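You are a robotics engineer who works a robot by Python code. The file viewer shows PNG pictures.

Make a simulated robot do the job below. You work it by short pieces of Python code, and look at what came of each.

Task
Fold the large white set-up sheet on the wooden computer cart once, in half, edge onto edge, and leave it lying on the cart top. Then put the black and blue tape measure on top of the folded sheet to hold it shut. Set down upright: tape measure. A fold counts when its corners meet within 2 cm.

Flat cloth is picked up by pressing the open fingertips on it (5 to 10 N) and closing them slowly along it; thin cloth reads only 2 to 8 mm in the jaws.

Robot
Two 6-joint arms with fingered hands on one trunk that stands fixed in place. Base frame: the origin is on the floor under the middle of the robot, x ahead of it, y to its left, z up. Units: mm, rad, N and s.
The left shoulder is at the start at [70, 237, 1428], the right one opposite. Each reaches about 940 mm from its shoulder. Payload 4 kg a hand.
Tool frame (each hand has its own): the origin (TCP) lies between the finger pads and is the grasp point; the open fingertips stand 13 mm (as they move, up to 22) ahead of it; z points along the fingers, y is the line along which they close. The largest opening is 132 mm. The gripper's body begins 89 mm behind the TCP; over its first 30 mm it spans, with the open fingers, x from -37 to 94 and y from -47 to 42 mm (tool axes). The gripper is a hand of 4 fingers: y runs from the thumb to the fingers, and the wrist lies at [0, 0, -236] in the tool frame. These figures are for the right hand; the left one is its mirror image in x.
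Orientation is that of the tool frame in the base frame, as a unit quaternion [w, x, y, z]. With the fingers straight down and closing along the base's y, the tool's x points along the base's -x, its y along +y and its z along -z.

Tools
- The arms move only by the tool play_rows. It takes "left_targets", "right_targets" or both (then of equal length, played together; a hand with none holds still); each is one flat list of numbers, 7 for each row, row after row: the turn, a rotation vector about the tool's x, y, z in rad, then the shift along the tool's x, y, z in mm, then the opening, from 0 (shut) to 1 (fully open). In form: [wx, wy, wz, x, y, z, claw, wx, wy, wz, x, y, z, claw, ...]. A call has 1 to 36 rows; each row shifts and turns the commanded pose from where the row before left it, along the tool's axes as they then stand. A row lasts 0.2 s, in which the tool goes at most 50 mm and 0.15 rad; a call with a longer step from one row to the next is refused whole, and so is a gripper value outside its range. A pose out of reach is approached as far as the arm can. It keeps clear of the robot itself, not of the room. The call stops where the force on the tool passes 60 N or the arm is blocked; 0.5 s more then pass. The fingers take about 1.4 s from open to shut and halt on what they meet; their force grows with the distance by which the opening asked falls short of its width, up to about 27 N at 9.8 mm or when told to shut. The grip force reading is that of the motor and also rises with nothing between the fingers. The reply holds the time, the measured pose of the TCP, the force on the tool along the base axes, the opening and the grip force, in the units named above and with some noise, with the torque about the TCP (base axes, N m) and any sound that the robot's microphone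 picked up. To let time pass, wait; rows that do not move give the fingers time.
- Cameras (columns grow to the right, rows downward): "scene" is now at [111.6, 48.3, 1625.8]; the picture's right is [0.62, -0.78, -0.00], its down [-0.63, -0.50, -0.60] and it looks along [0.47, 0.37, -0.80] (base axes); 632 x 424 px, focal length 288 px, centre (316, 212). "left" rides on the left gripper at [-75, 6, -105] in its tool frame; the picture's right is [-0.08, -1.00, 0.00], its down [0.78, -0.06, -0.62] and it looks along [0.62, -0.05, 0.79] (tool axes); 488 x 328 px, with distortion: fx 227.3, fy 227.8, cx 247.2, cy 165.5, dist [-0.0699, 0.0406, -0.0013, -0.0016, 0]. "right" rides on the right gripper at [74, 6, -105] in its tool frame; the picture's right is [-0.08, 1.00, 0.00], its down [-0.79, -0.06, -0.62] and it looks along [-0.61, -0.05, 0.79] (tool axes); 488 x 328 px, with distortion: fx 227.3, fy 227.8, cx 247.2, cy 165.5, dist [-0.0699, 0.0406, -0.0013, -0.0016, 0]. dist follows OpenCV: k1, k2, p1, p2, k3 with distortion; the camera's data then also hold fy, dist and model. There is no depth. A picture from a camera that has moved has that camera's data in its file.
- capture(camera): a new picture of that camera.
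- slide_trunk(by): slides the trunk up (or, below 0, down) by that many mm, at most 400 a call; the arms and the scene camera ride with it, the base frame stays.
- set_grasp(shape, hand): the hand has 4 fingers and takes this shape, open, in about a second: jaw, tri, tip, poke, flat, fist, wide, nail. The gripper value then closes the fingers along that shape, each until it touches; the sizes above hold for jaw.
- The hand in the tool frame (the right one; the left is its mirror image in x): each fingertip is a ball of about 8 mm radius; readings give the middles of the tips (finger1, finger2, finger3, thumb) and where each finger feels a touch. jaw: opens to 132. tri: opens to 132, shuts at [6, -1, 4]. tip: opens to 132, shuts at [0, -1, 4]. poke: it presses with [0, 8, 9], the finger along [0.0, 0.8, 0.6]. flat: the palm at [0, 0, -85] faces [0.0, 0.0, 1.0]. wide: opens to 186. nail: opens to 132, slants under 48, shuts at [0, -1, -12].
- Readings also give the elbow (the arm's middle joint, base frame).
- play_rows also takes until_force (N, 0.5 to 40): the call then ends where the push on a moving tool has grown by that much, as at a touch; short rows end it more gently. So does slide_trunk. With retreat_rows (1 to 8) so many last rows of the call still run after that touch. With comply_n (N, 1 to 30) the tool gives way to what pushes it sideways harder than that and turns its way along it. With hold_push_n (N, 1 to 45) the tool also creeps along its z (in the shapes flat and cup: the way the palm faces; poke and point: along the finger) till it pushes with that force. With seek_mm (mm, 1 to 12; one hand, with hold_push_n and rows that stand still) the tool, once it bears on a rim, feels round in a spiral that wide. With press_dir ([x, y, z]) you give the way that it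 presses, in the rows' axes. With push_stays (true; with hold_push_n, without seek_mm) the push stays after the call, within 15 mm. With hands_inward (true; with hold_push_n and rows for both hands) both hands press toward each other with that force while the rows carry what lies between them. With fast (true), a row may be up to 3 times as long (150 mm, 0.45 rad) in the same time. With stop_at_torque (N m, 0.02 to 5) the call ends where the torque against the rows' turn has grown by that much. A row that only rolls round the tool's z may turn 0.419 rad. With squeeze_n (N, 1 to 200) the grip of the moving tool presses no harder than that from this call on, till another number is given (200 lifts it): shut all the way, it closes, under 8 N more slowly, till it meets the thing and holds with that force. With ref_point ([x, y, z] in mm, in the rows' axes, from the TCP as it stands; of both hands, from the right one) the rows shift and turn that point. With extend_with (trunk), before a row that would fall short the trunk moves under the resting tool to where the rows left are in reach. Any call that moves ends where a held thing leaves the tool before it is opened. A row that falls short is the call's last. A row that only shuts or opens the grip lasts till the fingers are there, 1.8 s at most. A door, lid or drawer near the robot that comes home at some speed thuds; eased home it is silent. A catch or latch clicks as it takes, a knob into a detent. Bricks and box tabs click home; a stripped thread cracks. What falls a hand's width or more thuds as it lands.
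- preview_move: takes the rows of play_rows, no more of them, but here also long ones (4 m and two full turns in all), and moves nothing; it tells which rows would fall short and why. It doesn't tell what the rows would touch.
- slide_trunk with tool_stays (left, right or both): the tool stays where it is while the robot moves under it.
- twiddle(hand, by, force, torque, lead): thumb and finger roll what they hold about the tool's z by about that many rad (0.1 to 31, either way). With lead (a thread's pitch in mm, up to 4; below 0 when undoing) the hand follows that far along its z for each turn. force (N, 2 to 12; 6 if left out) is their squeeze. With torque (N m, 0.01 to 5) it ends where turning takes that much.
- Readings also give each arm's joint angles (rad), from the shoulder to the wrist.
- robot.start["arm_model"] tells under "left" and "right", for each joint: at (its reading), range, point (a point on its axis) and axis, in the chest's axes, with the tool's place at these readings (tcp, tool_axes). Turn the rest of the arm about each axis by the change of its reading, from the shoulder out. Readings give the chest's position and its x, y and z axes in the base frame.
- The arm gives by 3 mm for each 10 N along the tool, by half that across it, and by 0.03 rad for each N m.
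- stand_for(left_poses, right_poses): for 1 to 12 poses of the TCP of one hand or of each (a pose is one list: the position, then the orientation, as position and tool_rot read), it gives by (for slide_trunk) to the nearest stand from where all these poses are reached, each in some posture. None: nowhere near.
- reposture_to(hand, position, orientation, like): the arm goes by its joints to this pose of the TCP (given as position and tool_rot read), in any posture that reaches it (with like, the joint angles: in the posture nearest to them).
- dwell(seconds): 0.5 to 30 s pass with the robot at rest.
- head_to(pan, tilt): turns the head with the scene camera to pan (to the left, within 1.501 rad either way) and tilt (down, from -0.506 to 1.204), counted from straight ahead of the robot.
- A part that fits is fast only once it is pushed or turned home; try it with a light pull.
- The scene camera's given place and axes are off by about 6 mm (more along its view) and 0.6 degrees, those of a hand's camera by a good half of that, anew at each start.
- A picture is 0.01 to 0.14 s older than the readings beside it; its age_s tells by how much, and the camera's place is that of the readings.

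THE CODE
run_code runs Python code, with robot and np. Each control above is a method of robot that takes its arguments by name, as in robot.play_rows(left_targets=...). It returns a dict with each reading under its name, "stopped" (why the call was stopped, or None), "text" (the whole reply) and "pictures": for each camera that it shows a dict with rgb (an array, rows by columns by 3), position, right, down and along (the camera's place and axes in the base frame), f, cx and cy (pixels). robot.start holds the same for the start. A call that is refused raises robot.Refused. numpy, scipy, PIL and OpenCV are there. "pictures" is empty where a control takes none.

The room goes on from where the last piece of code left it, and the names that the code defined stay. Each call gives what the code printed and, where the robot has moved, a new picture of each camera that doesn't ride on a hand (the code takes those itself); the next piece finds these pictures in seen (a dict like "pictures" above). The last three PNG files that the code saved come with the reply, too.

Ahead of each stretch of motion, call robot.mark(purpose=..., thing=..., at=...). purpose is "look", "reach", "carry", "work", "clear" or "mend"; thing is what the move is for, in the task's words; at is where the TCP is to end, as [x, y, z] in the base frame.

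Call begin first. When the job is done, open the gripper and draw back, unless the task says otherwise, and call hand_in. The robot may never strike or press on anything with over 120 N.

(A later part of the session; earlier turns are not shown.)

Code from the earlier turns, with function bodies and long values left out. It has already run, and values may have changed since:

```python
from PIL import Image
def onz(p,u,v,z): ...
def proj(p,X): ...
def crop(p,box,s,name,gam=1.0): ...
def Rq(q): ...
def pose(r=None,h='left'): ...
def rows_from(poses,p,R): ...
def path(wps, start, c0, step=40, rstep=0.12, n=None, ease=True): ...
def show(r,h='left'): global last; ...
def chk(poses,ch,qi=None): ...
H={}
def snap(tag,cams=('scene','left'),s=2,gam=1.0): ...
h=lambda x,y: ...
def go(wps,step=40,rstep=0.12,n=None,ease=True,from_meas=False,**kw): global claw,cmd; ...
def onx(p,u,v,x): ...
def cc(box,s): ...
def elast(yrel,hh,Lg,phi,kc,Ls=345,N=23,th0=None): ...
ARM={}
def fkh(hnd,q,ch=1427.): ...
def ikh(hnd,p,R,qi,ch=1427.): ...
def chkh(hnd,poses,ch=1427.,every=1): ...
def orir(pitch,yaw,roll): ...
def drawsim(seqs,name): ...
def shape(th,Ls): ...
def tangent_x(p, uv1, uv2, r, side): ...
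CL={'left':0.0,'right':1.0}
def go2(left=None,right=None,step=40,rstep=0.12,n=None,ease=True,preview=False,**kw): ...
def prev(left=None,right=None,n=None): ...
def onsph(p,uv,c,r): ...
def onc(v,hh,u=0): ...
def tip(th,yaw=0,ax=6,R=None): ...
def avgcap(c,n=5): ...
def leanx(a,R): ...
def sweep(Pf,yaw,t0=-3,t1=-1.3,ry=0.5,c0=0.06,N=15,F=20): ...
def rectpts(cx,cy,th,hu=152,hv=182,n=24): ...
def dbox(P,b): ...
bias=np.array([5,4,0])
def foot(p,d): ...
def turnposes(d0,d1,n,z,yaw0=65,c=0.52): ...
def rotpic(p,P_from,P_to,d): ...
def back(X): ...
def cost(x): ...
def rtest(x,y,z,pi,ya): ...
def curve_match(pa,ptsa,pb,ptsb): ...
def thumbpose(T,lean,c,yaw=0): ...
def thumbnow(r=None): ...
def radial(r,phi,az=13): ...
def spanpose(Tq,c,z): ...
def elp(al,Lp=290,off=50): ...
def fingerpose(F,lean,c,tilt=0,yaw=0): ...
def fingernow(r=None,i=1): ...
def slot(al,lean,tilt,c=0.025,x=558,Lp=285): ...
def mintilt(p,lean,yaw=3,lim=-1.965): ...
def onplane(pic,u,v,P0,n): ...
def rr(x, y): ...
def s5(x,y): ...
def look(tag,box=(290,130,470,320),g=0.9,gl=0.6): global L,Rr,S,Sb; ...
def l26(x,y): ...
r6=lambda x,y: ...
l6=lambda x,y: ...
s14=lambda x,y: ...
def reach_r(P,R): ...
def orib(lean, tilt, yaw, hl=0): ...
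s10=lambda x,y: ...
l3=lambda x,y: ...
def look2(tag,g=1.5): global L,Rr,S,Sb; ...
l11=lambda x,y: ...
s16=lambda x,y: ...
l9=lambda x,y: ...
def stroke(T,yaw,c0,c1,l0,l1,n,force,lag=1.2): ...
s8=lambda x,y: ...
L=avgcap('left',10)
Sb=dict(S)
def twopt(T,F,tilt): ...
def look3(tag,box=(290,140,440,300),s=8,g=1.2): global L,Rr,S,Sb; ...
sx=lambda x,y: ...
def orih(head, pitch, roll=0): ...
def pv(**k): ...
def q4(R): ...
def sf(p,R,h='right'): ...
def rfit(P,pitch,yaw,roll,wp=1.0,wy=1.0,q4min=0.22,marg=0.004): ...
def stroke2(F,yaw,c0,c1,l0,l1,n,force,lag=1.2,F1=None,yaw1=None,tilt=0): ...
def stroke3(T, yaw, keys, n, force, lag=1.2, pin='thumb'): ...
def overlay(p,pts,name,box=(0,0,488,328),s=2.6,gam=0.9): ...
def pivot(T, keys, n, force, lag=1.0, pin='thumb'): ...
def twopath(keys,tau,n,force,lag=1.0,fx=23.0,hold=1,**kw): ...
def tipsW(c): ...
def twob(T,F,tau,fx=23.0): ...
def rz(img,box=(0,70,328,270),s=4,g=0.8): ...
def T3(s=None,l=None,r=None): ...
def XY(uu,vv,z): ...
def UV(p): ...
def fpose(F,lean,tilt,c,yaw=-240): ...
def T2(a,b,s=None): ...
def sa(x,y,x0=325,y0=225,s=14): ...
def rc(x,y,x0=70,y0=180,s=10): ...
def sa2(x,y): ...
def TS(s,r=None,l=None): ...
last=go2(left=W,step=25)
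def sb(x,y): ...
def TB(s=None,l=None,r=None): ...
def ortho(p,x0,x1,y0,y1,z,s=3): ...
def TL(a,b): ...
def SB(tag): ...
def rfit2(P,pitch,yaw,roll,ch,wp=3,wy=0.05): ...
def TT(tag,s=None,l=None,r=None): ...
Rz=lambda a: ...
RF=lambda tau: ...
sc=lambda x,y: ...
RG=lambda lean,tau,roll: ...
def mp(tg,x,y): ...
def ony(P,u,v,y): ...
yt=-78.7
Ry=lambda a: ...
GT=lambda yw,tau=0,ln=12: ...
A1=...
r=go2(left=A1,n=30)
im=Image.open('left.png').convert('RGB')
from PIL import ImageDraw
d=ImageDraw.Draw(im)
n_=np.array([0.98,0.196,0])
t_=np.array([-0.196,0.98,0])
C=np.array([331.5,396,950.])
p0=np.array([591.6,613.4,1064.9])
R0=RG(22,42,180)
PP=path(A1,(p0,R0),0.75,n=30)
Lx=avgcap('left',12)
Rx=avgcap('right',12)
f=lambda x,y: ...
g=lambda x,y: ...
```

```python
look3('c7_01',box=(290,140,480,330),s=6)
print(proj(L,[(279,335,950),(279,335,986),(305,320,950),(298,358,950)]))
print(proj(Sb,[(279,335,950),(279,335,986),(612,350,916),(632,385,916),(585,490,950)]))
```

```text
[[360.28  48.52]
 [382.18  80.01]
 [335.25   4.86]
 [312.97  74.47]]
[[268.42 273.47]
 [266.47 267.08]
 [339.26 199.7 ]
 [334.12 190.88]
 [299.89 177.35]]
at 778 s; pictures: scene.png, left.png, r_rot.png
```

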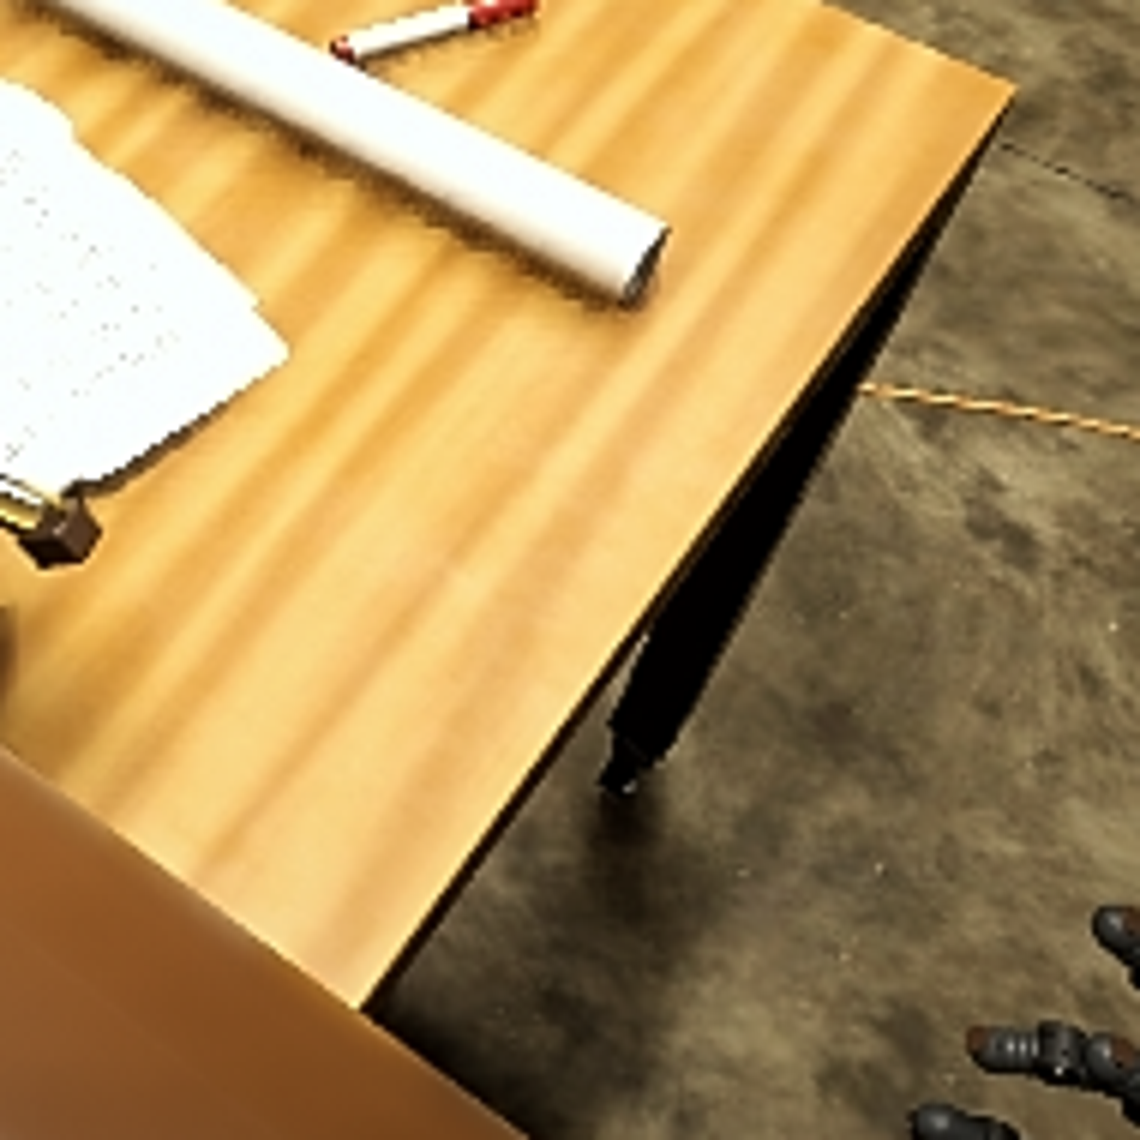

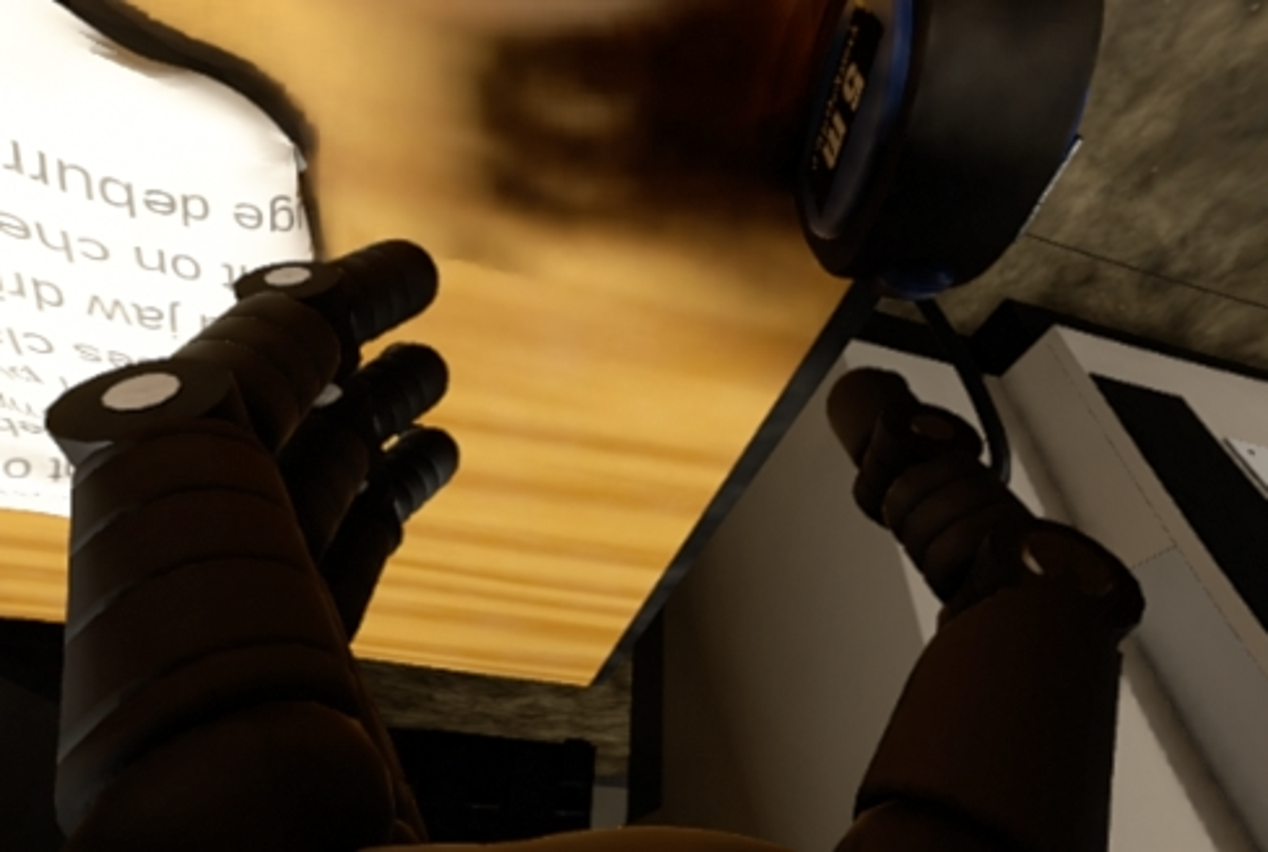

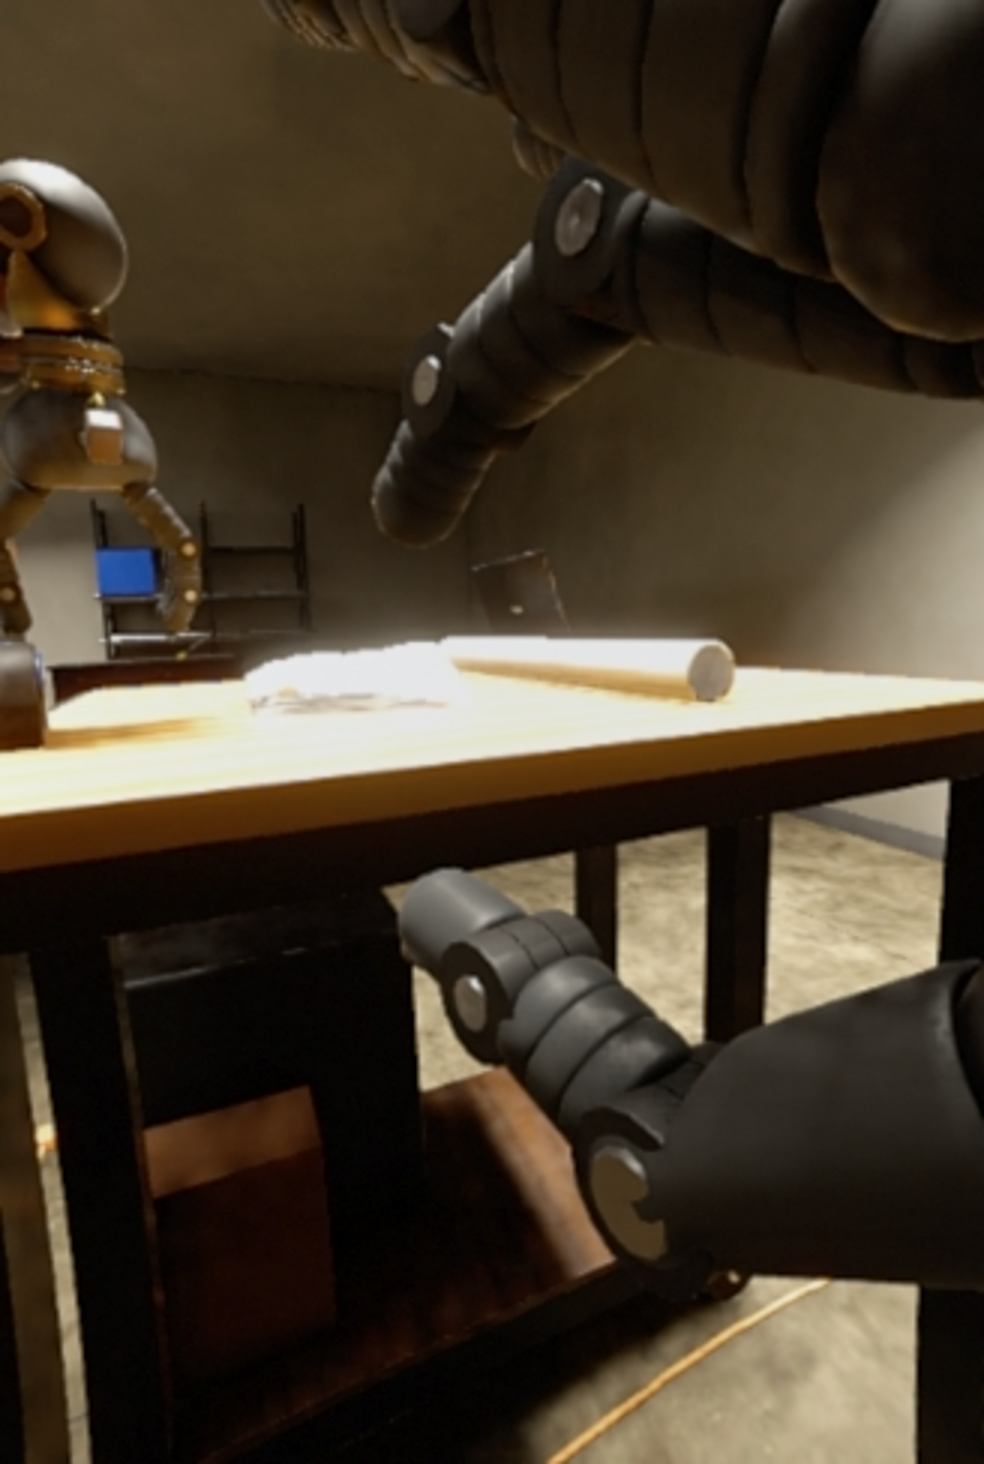

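```python
q0=np.array(last['left_joint angles'])
print(ARM['left']['rng'])
for ln in (0,6,12,-6):
  for tau in (0,8):
    out=[]
    for p in [(300,360,1020),(279,335,1010),(279,335,955),(300,345,1000),(400,420,1040),(585,490,1000),(585,490,957)]:
        q,e=ikh('left',np.array(p,float),GT(-79.5 if p[0]<500 else -92,tau,ln),q0)
        out.append(f"{e:.1f}[{q[1]:.2f},{q[3]:.2f},{q[5]:.2f}]")
    print(ln,tau,out)
```

```text
[[-1.15  2.97]
 [-0.4   2.57]
 [ 0.    0.  ]
 [ 0.03  2.51]
 [-2.86  2.86]
 [-2.01  2.01]
 [-3.    3.  ]]
0 0 ['0.0[1.31,2.40,-1.40]', '0.0[1.05,2.46,-1.60]', '0.0[0.76,2.34,-1.66]', '0.0[0.96,2.38,-1.66]', '0.0[1.00,2.09,-1.75]', '0.0[0.53,1.24,-1.82]', '0.0[0.50,1.16,-1.72]']
0 8 ['9.1[1.57,2.46,-1.11]', '2.6[1.49,2.51,-1.14]', '0.0[0.88,2.40,-1.42]', '0.0[1.21,2.45,-1.32]', '0.0[1.29,2.17,-1.35]', '0.0[0.60,1.39,-1.70]', '0.0[0.56,1.31,-1.60]']
6 0 ['0.0[0.92,2.41,-1.83]', '0.0[0.73,2.47,-1.93]', '0.0[0.55,2.35,-1.85]', '0.0[0.70,2.39,-1.93]', '0.0[0.85,2.11,-1.93]', '0.0[0.50,1.30,-1.83]', '0.0[0.47,1.22,-1.72]']
6 8 ['0.0[1.20,2.49,-1.49]', '6.0[0.87,2.51,-1.70]', '0.0[0.63,2.41,-1.65]', '0.0[0.84,2.46,-1.69]', '0.0[1.04,2.20,-1.65]', '0.0[0.55,1.44,-1.71]', '0.0[0.52,1.36,-1.61]']
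12 0 ['5.4[0.74,2.43,-2.01]', '11.0[0.62,2.48,-2.01]', '0.0[0.36,2.35,-1.97]', '9.3[0.59,2.40,-2.01]', '7.5[0.78,2.13,-2.01]', '0.0[0.45,1.34,-1.83]', '0.0[0.43,1.26,-1.72]']
12 8 ['0.0[0.79,2.49,-1.86]', '6.0[0.53,2.51,-1.96]', '0.0[0.41,2.41,-1.79]', '0.0[0.56,2.46,-1.91]', '0.0[0.85,2.21,-1.87]', '0.0[0.51,1.48,-1.72]', '0.0[0.47,1.40,-1.62]']
-6 0 ['9.6[1.57,2.36,-1.08]', '3.1[1.57,2.43,-1.04]', '0.0[0.97,2.32,-1.41]', '0.0[1.28,2.36,-1.27]', '0.0[1.15,2.06,-1.54]', '0.0[0.57,1.18,-1.81]', '0.0[0.53,1.08,-1.72]']
-6 8 ['22.7[1.57,2.42,-1.04]', '14.1[1.57,2.49,-1.01]', '0.0[1.15,2.38,-1.11]', '8.1[1.57,2.42,-0.94]', '4.7[1.57,2.13,-1.00]', '0.0[0.63,1.32,-1.69]', '0.0[0.59,1.24,-1.60]']
at 778 s; pictures: none, as the robot has not moved
```

```python
robot.mark(purpose='reach',thing='black and blue tape measure',at=[279,335,953])
Rg=GT(-79.5,0,4)
last=go2(left=[((324,386,1022),GT(-79,0,7),0.48),((279,335,1012),Rg,0.5)],n=8)
look3('c7_02',box=(200,200,350,350),s=6)
print(proj(L,[(279,335,950),(279,335,986),(305,320,950),(298,358,950),(278,357,978)])*2.6)
```

```text
t 780.6 stopped None
  position [277.6, 335.5, 1009.5]
  tool_rot [-0.025, 0.637, 0.77, 0.022]
  wrist_force [-0.4, -0.7, 0.1]
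  wrist_torque [0.0, -0.04, 0.0]
  finger_gap 91.9
  grip_force 0.1
  fingertips [[-23.3, 54.4, 5.3], [-0.4, 54.4, 4.8], [22.7, 53.2, 5.7], [0.8, -56.0, 4.0]]
  joint angles [-0.44, 0.834, 0.0, 2.47, 0.705, -1.831, 0.81]
  chest [-1.5, 0.2, 1427.9]
  > left joints allow a turn about the tool's z of: [3.84, -2.094]
[[639.12 276.52]
 [637.45 345.21]
 [560.48 204.68]
 [561.48 326.86]
 [621.33 393.55]]
at 781 s; pictures: scene, scene.png, left.png, r_rot.png
```

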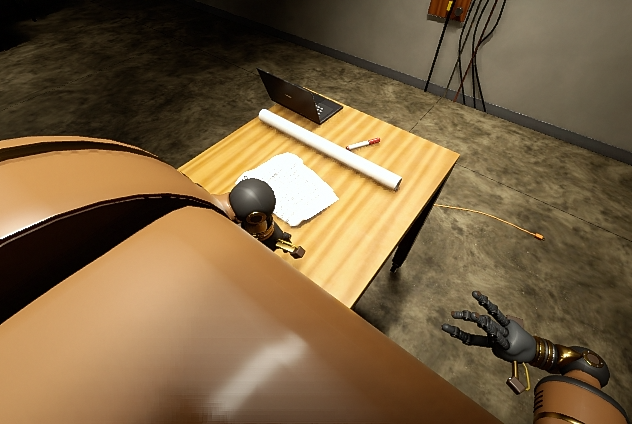

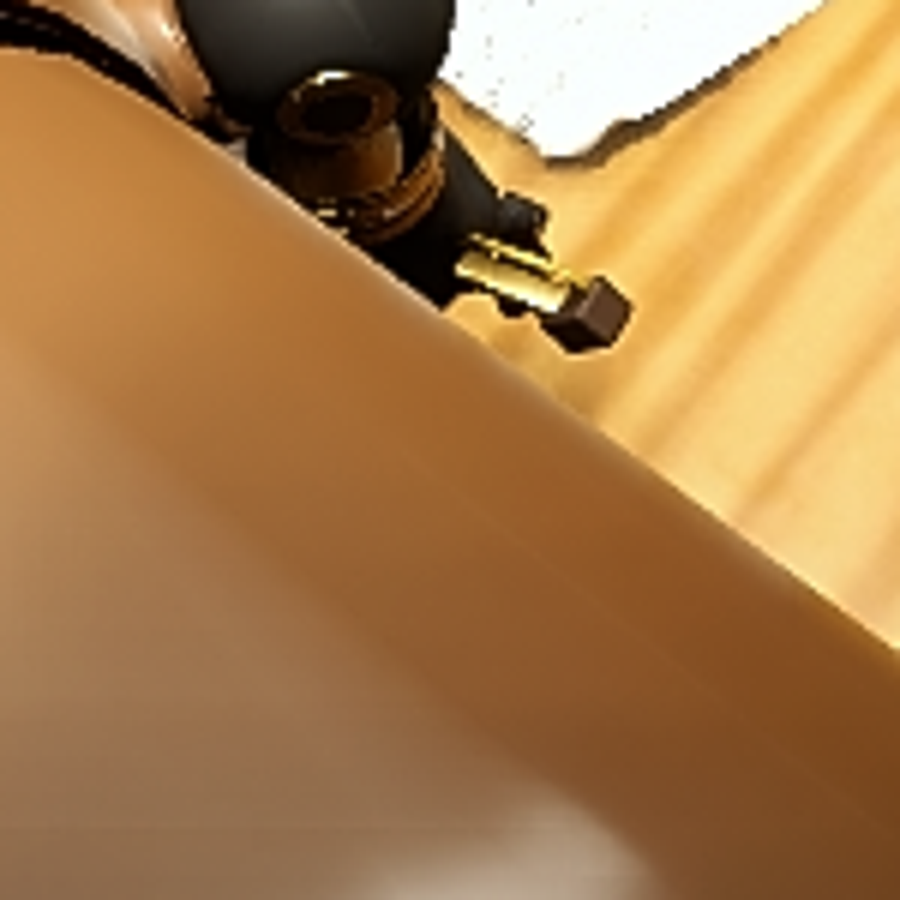

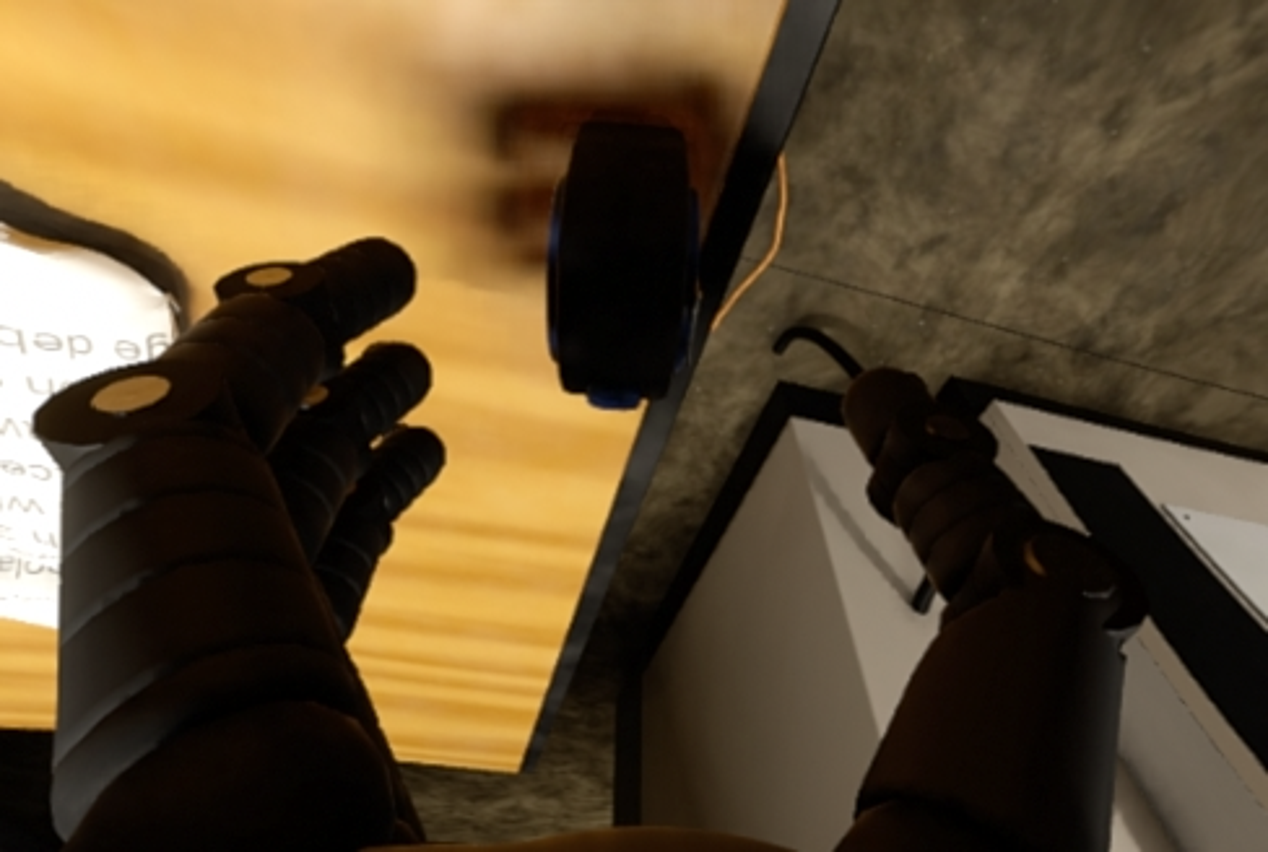

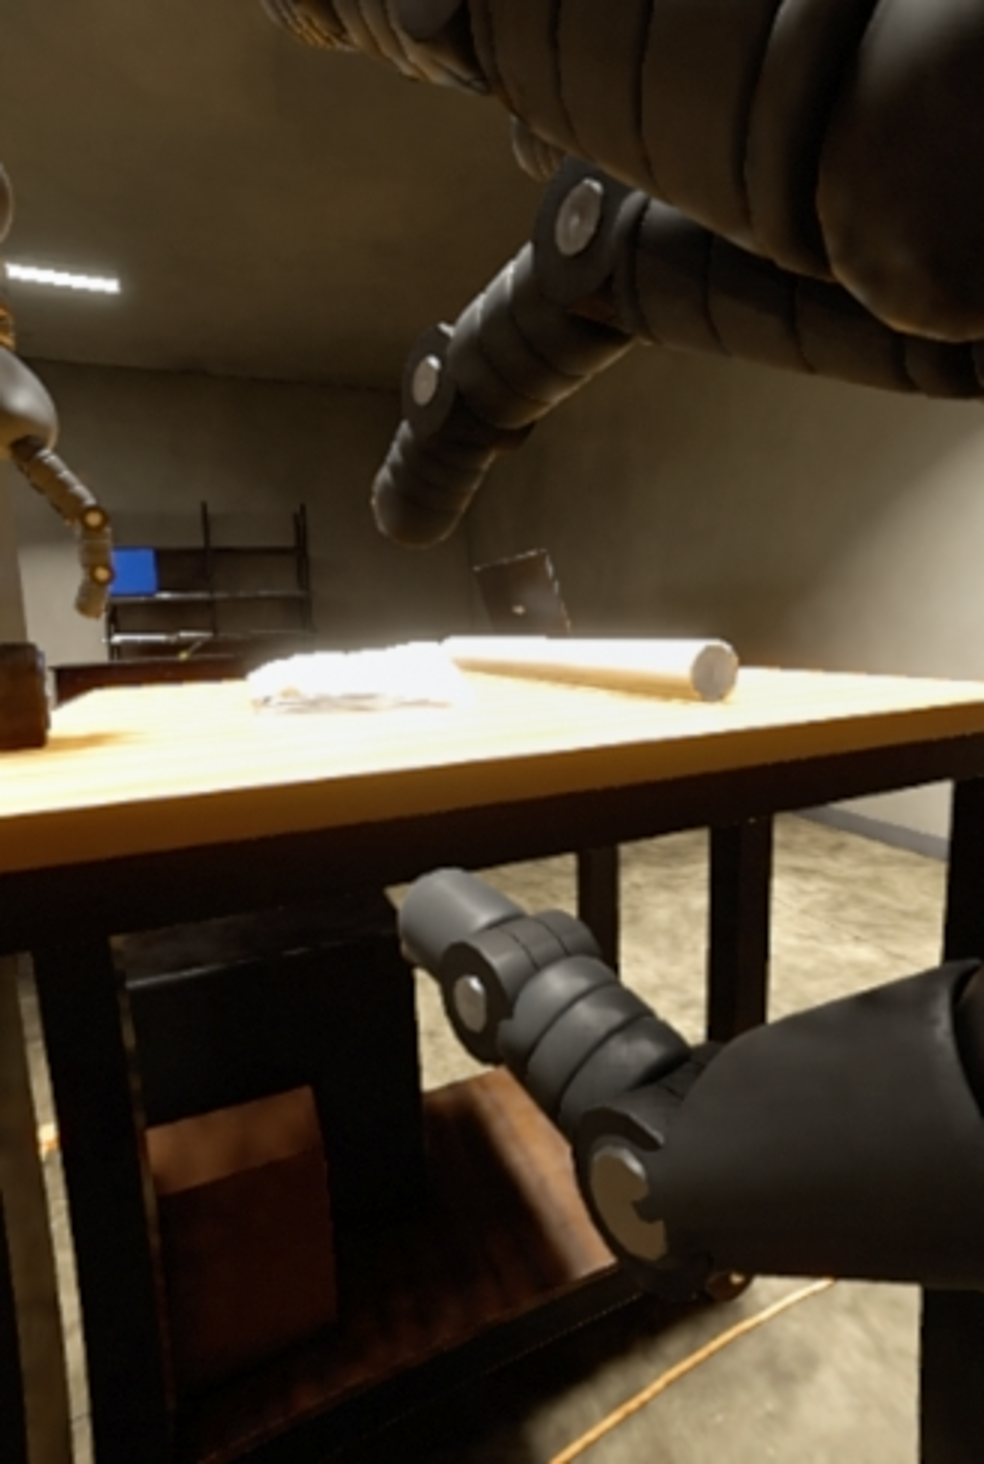

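```python
for nm,(u,v,z) in dict(discL=(548,275,965),discR=(698,280,965),rearL=(590,122,918),rearR=(676,128,918),btn=(614,400,980)).items():
    print(nm,onz(L,u/2.6-0.5+0.19,v/2.6-0.5+0.19,z).round(1))
a=(255*(L['rgb']/255.)**0.45).astype(np.uint8)
Image.fromarray(a).crop((190,30,290,170)).resize((800,1120),Image.BICUBIC).save('left.png')
```

```text
discL [304.5 333.3 965. ]
discR [265.7 324.1 965. ]
rearL [302.5 305.8 918. ]
rearR [277.3 300.7 918. ]
btn [280. 358. 980.]
at 781 s; pictures: left.png
```

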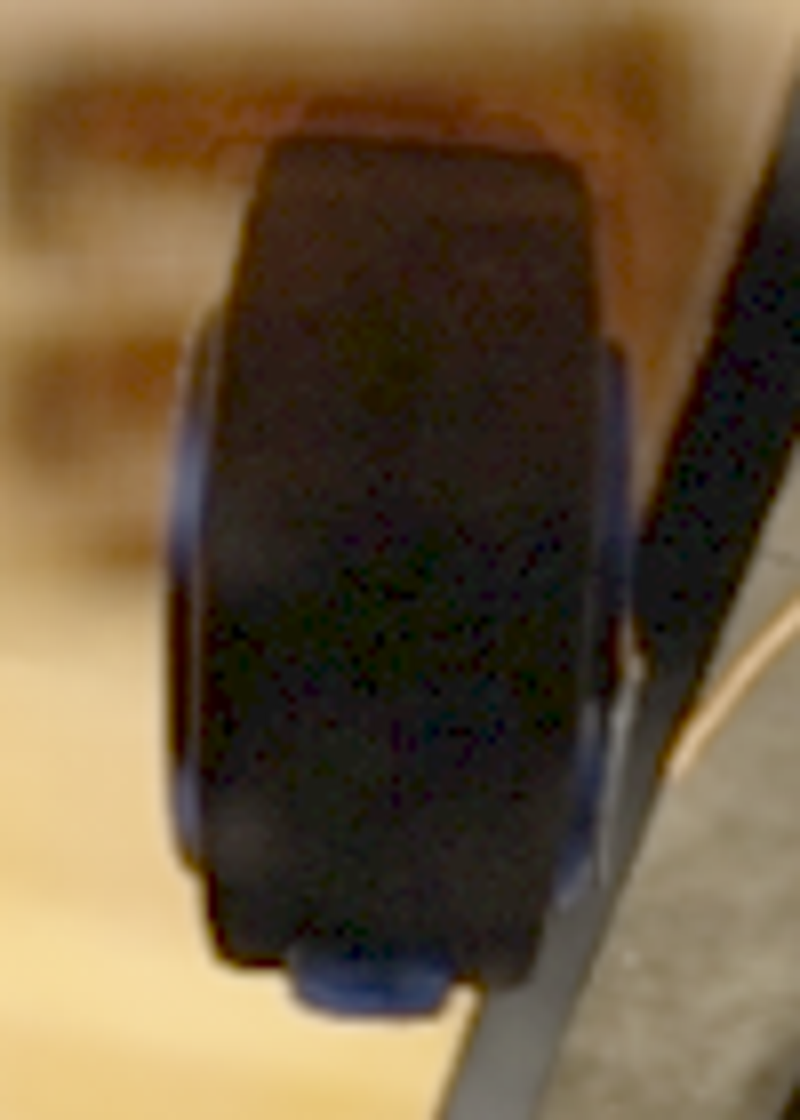

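```python
last=go2(left=[((284.5,337,995),Rg,0.46),((284.5,337,953),Rg,0.36)],n=6)
print(last['left_position'],last['left_wrist_force'])
if abs(last['left_wrist_force'][2])<3 and not last['stopped']:
    last=robot.play_rows(left_targets=[0,0,0,0,0,0,0.0]+[0,0,0,0,0,0,0.0]*2,squeeze_n=27);CL['left']=0.0
    show(last,'left');print(last['text'][:900])
look3('c7_03',box=(200,200,350,350),s=6)
```

```text
t 782.5 stopped None
  position [284.4, 336.0, 951.1]
  tool_rot [-0.025, 0.638, 0.769, 0.022]
  wrist_force [-1.3, 0.6, 0.5]
  wrist_torque [0.0, 0.01, -0.02]
  finger_gap 64.8
  grip_force 0.1
  fingertips [[-22.1, 39.0, 5.1], [-0.2, 40.7, 4.7], [23.2, 39.7, 4.6], [0.0, -42.7, 4.0]]
  joint angles [-0.463, 0.616, 0.0, 2.332, 0.496, -1.789, 0.592]
  chest [0.2, 0.6, 1426.7]
  > left joints allow a turn about the tool's z of: [3.491, -2.269]
[284.4, 336.0, 951.1] [-1.3, 0.6, 0.5]
t 784.9 stopped None
  position [283.3, 336.4, 949.9]
  tool_rot [-0.025, 0.638, 0.769, 0.022]
  wrist_force [0.8, 0.2, -0.2]
  wrist_torque [-0.04, 0.0, 0.01]
  finger_gap 27.5
  grip_force 26.9
  fingertips [[-23.2, 21.5, 5.5], [0.3, 21.2, 4.7], [23.2, 20.7, 5.2], [-0.4, -22.2, 2.8]]
  joint angles [-0.463, 0.613, 0.0, 2.332, 0.492, -1.789, 0.59]
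  chest [0.3, 0.7, 1426.7]
  > left_touch: [[-23.3, 16.2, 4.5], [0.1, 15.9, 4.2], [22.8, 15.8, 4.3], [0.4, -15.6, 2.9]]
  > left joints allow a turn about the tool's z of: [3.491, -2.269]
t: 784.9
left_position: [283.3, 336.4, 949.9]
left_tool_rot: [-0.025, 0.638, 0.769, 0.022]
left_wrist_force: [0.8, 0.2, -0.2]
left_mean force: [0.04, 0.05, 0.08]
left_wrist_torque: [-0.04, 0.0, 0.01]
left_finger_gap: 27.5
left_grip_force: 26.9
left_shape: wide
left_fingertips: [[-23.2, 21.5, 5.5], [0.3, 21.2, 4.7], [23.2, 20.7, 5.2], [-0.4, -22.2, 2.8]]
left_touch: [[-23.3, 16.2, 4.5], [0.1, 15.9, 4.2], [22.8, 15.8, 4.3], [0.4, -15.6, 2.9]]
left_joint angles: [-0.463, 0.613, 0.0, 2.332, 0.492, -1.789, 0.59]
left_elbow: [-32.4, 441.7, 1150.9]
right_position: [441.0, -71.1, 966.7]
right_tool_rot: [-0.102, -0.085, 0.731, 0.669]
right_wrist_force: [-0.5, -0.6, -0.3]
right_mean force: [0.07, 0.17, -0.18]
right_wrist_torque: [0.0, -0.02, 0.0]
right_finger_gap: 58.2
right_grip_force: 0.1
right_shape: tip
right_fingertips: [[23.2, 103.5, -12.4], [-0.1, 36.7, 4.7], [-23.0, 102.9, -11.8], [0.6, -3
at 785 s; pictures: scene, scene.png, left.png, r_rot.png
```

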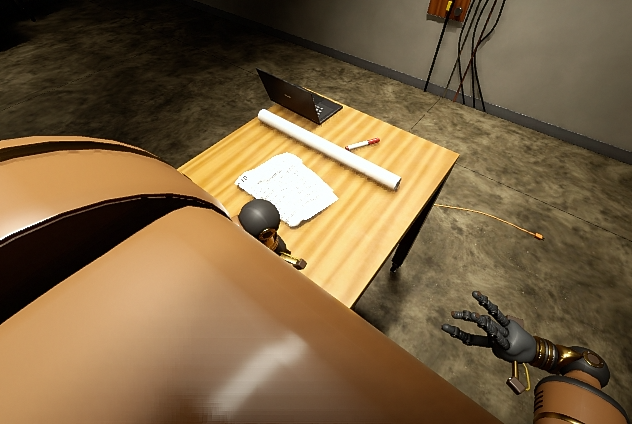

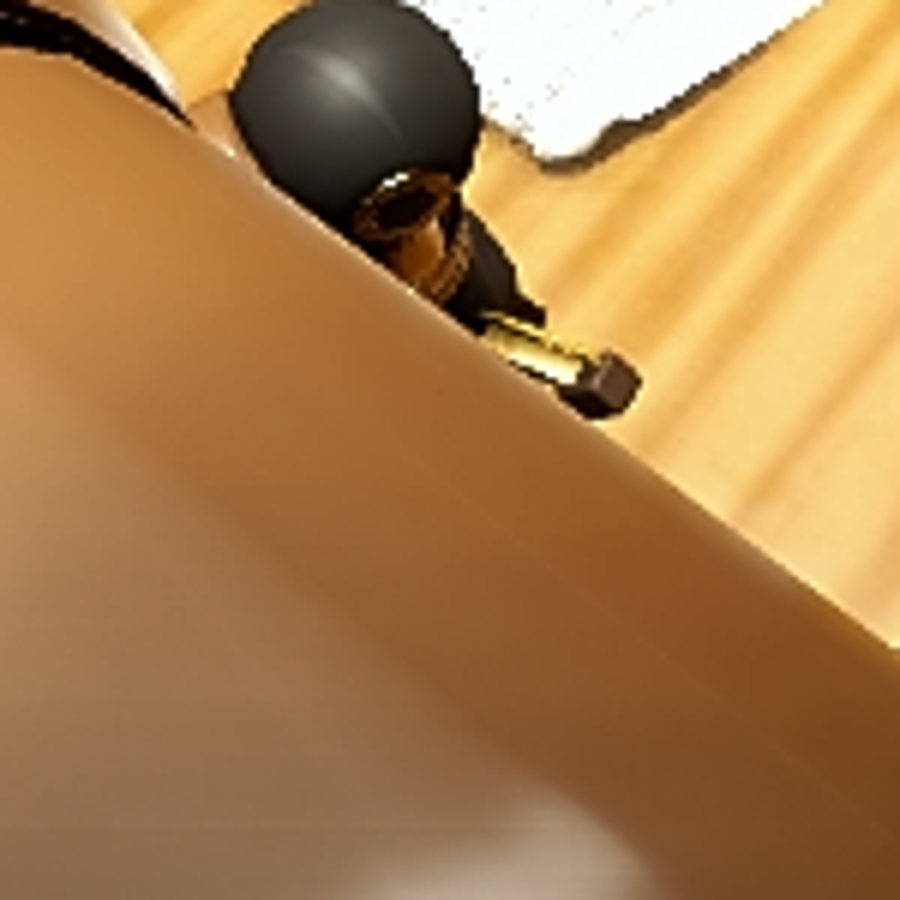

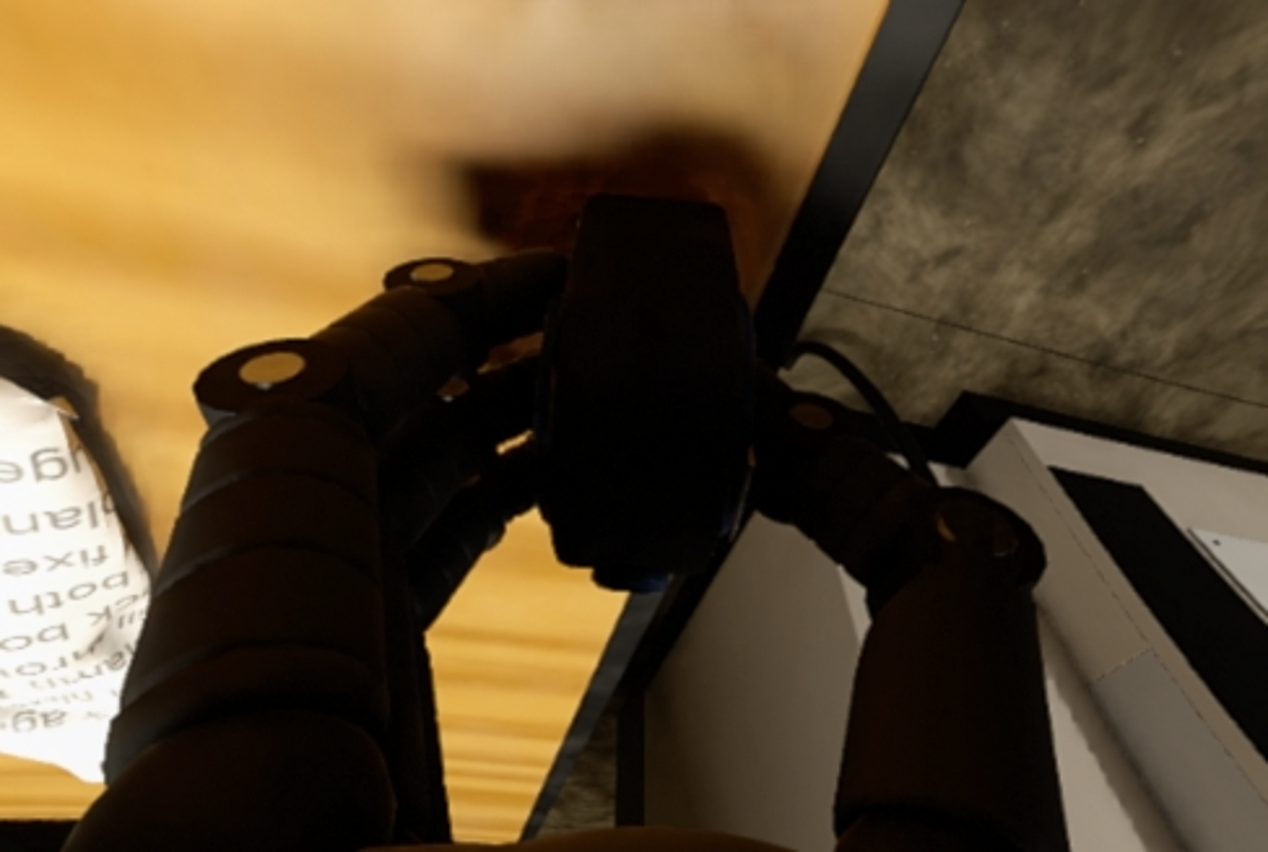

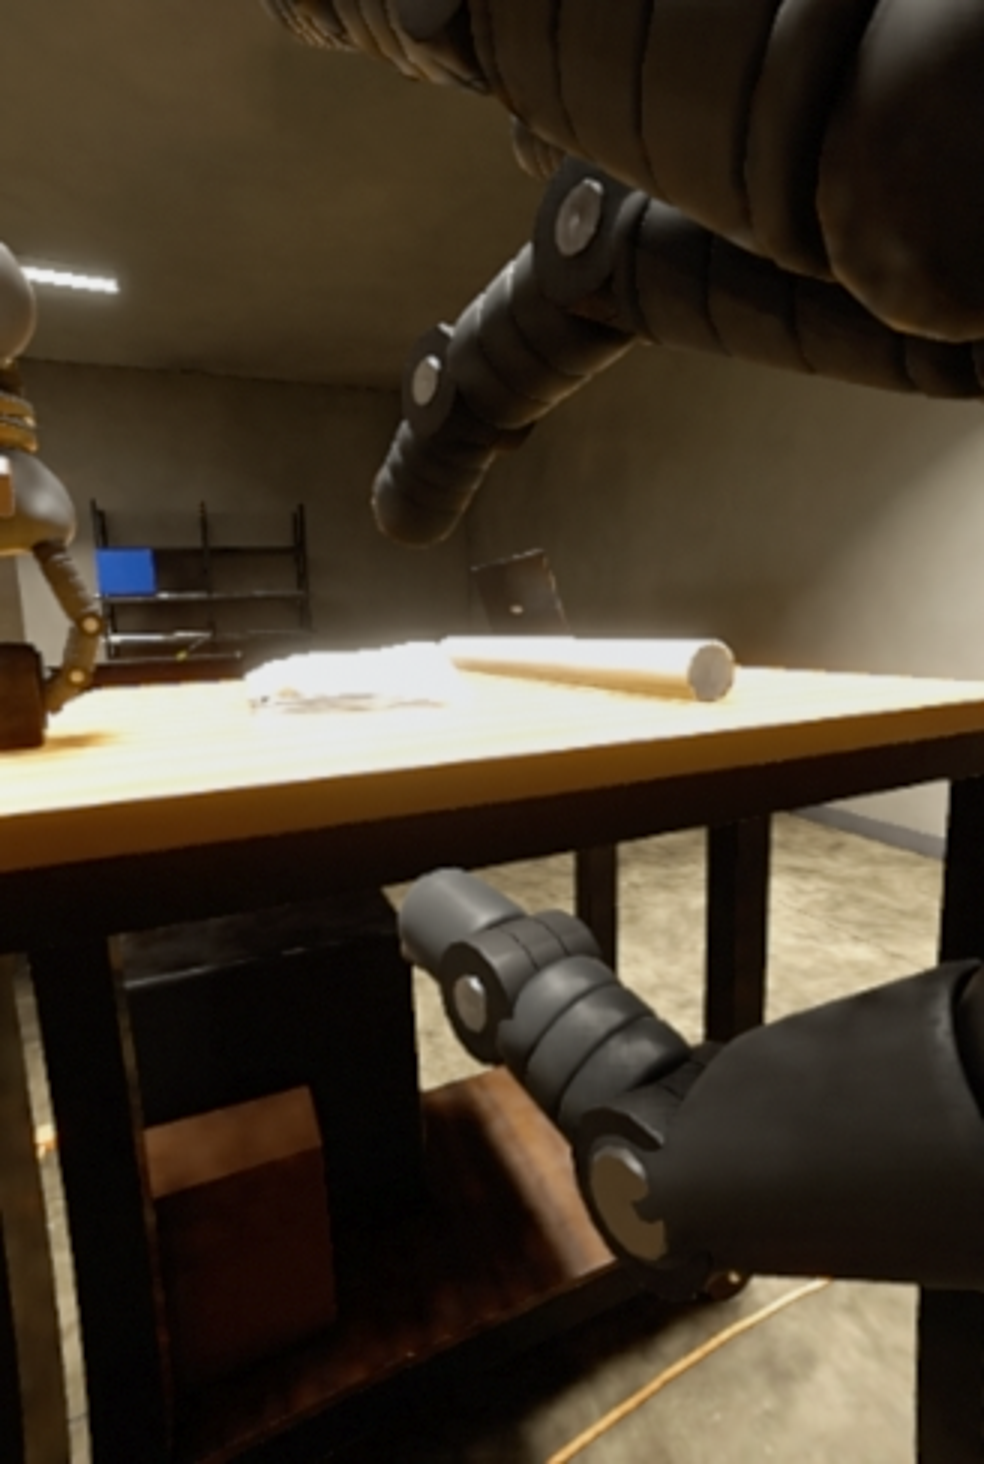

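```python
S=avgcap('scene',10);Sb=dict(S);Sb['position']=S['position']-bias;H['c7_04s']=S
crop(S,(225,140,350,240),10,'scene.png',3.0)
```

```text
at 785 s; pictures: scene.png
```

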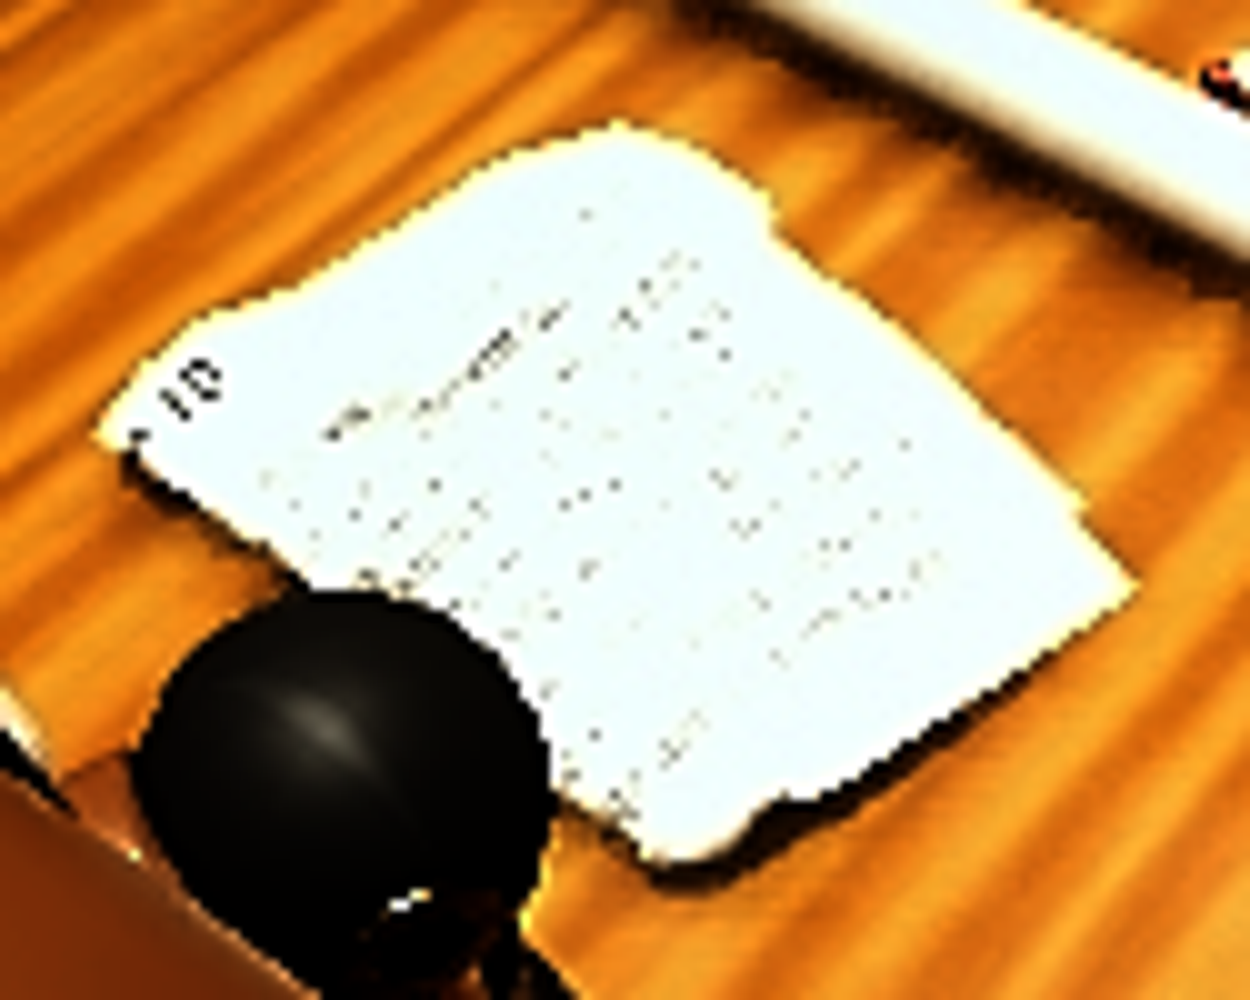

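```python
robot.mark(purpose='carry',thing='black and blue tape measure',at=[585,490,953])
Rp=GT(-95,0,4)
last=go2(left=[((290,340,995),Rg,0.0),((390,400,1045),GT(-85,0,4),0.0),((560,470,1048),GT(-94,0,4),0.0),((587,488,1030),Rp,0.0)],step=35)
print(last['text'][:500])
look3('c7_05',box=(240,120,370,240),s=8,g=2)
```

```text
t 788.9 stopped None
  position [587.1, 487.2, 1028.1]
  tool_rot [-0.021, 0.736, 0.676, 0.026]
  wrist_force [0.3, -0.4, -2.0]
  wrist_torque [-0.02, -0.03, -0.03]
  finger_gap 27.0
  grip_force 26.9
  fingertips [[-23.2, 21.5, 5.5], [0.3, 21.2, 4.7], [23.2, 20.7, 5.2], [-0.4, -22.2, 2.8]]
  joint angles [0.543, 0.527, 0.0, 1.337, 0.405, -1.888, -0.23]
  chest [1.0, 0.4, 1427.7]
  > left_touch: [[-23.2, 15.5, 6.2], [0.2, 16.1, 5.2], [22.3, 15.4, 5.2], [-0.3, -16.2, 3.2]]
  > left joints allow a turn about the tool's z of: [2.618, -3.142]
t: 788.9
left_position: [587.1, 487.2, 1028.1]
left_tool_rot: [-0.021, 0.736, 0.676, 0.026]
left_wrist_force: [0.3, -0.4, -2.0]
left_wrist_torque: [-0.02, -0.03, -0.03]
left_finger_gap: 27.0
left_grip_force: 26.9
left_shape: wide
left_fingertips: [[-23.2, 21.5, 5.5], [0.3, 21.2, 4.7], [23.2, 20.7, 5.2], [-0.4, -22.2, 2.8]]
left_touch: [[-23.2, 15.5, 6.2], [0.2, 16.1, 5.2], [22.3, 15.4, 5.2], [-0.3, -16.2, 3.2]]
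left_joint angles: [0.543, 0.527, 0.0, 1.337, 0.405, -1.888, -0.23]
left_elbow: [255.
at 789 s; pictures: scene, scene.png, left.png, r_rot.png
```

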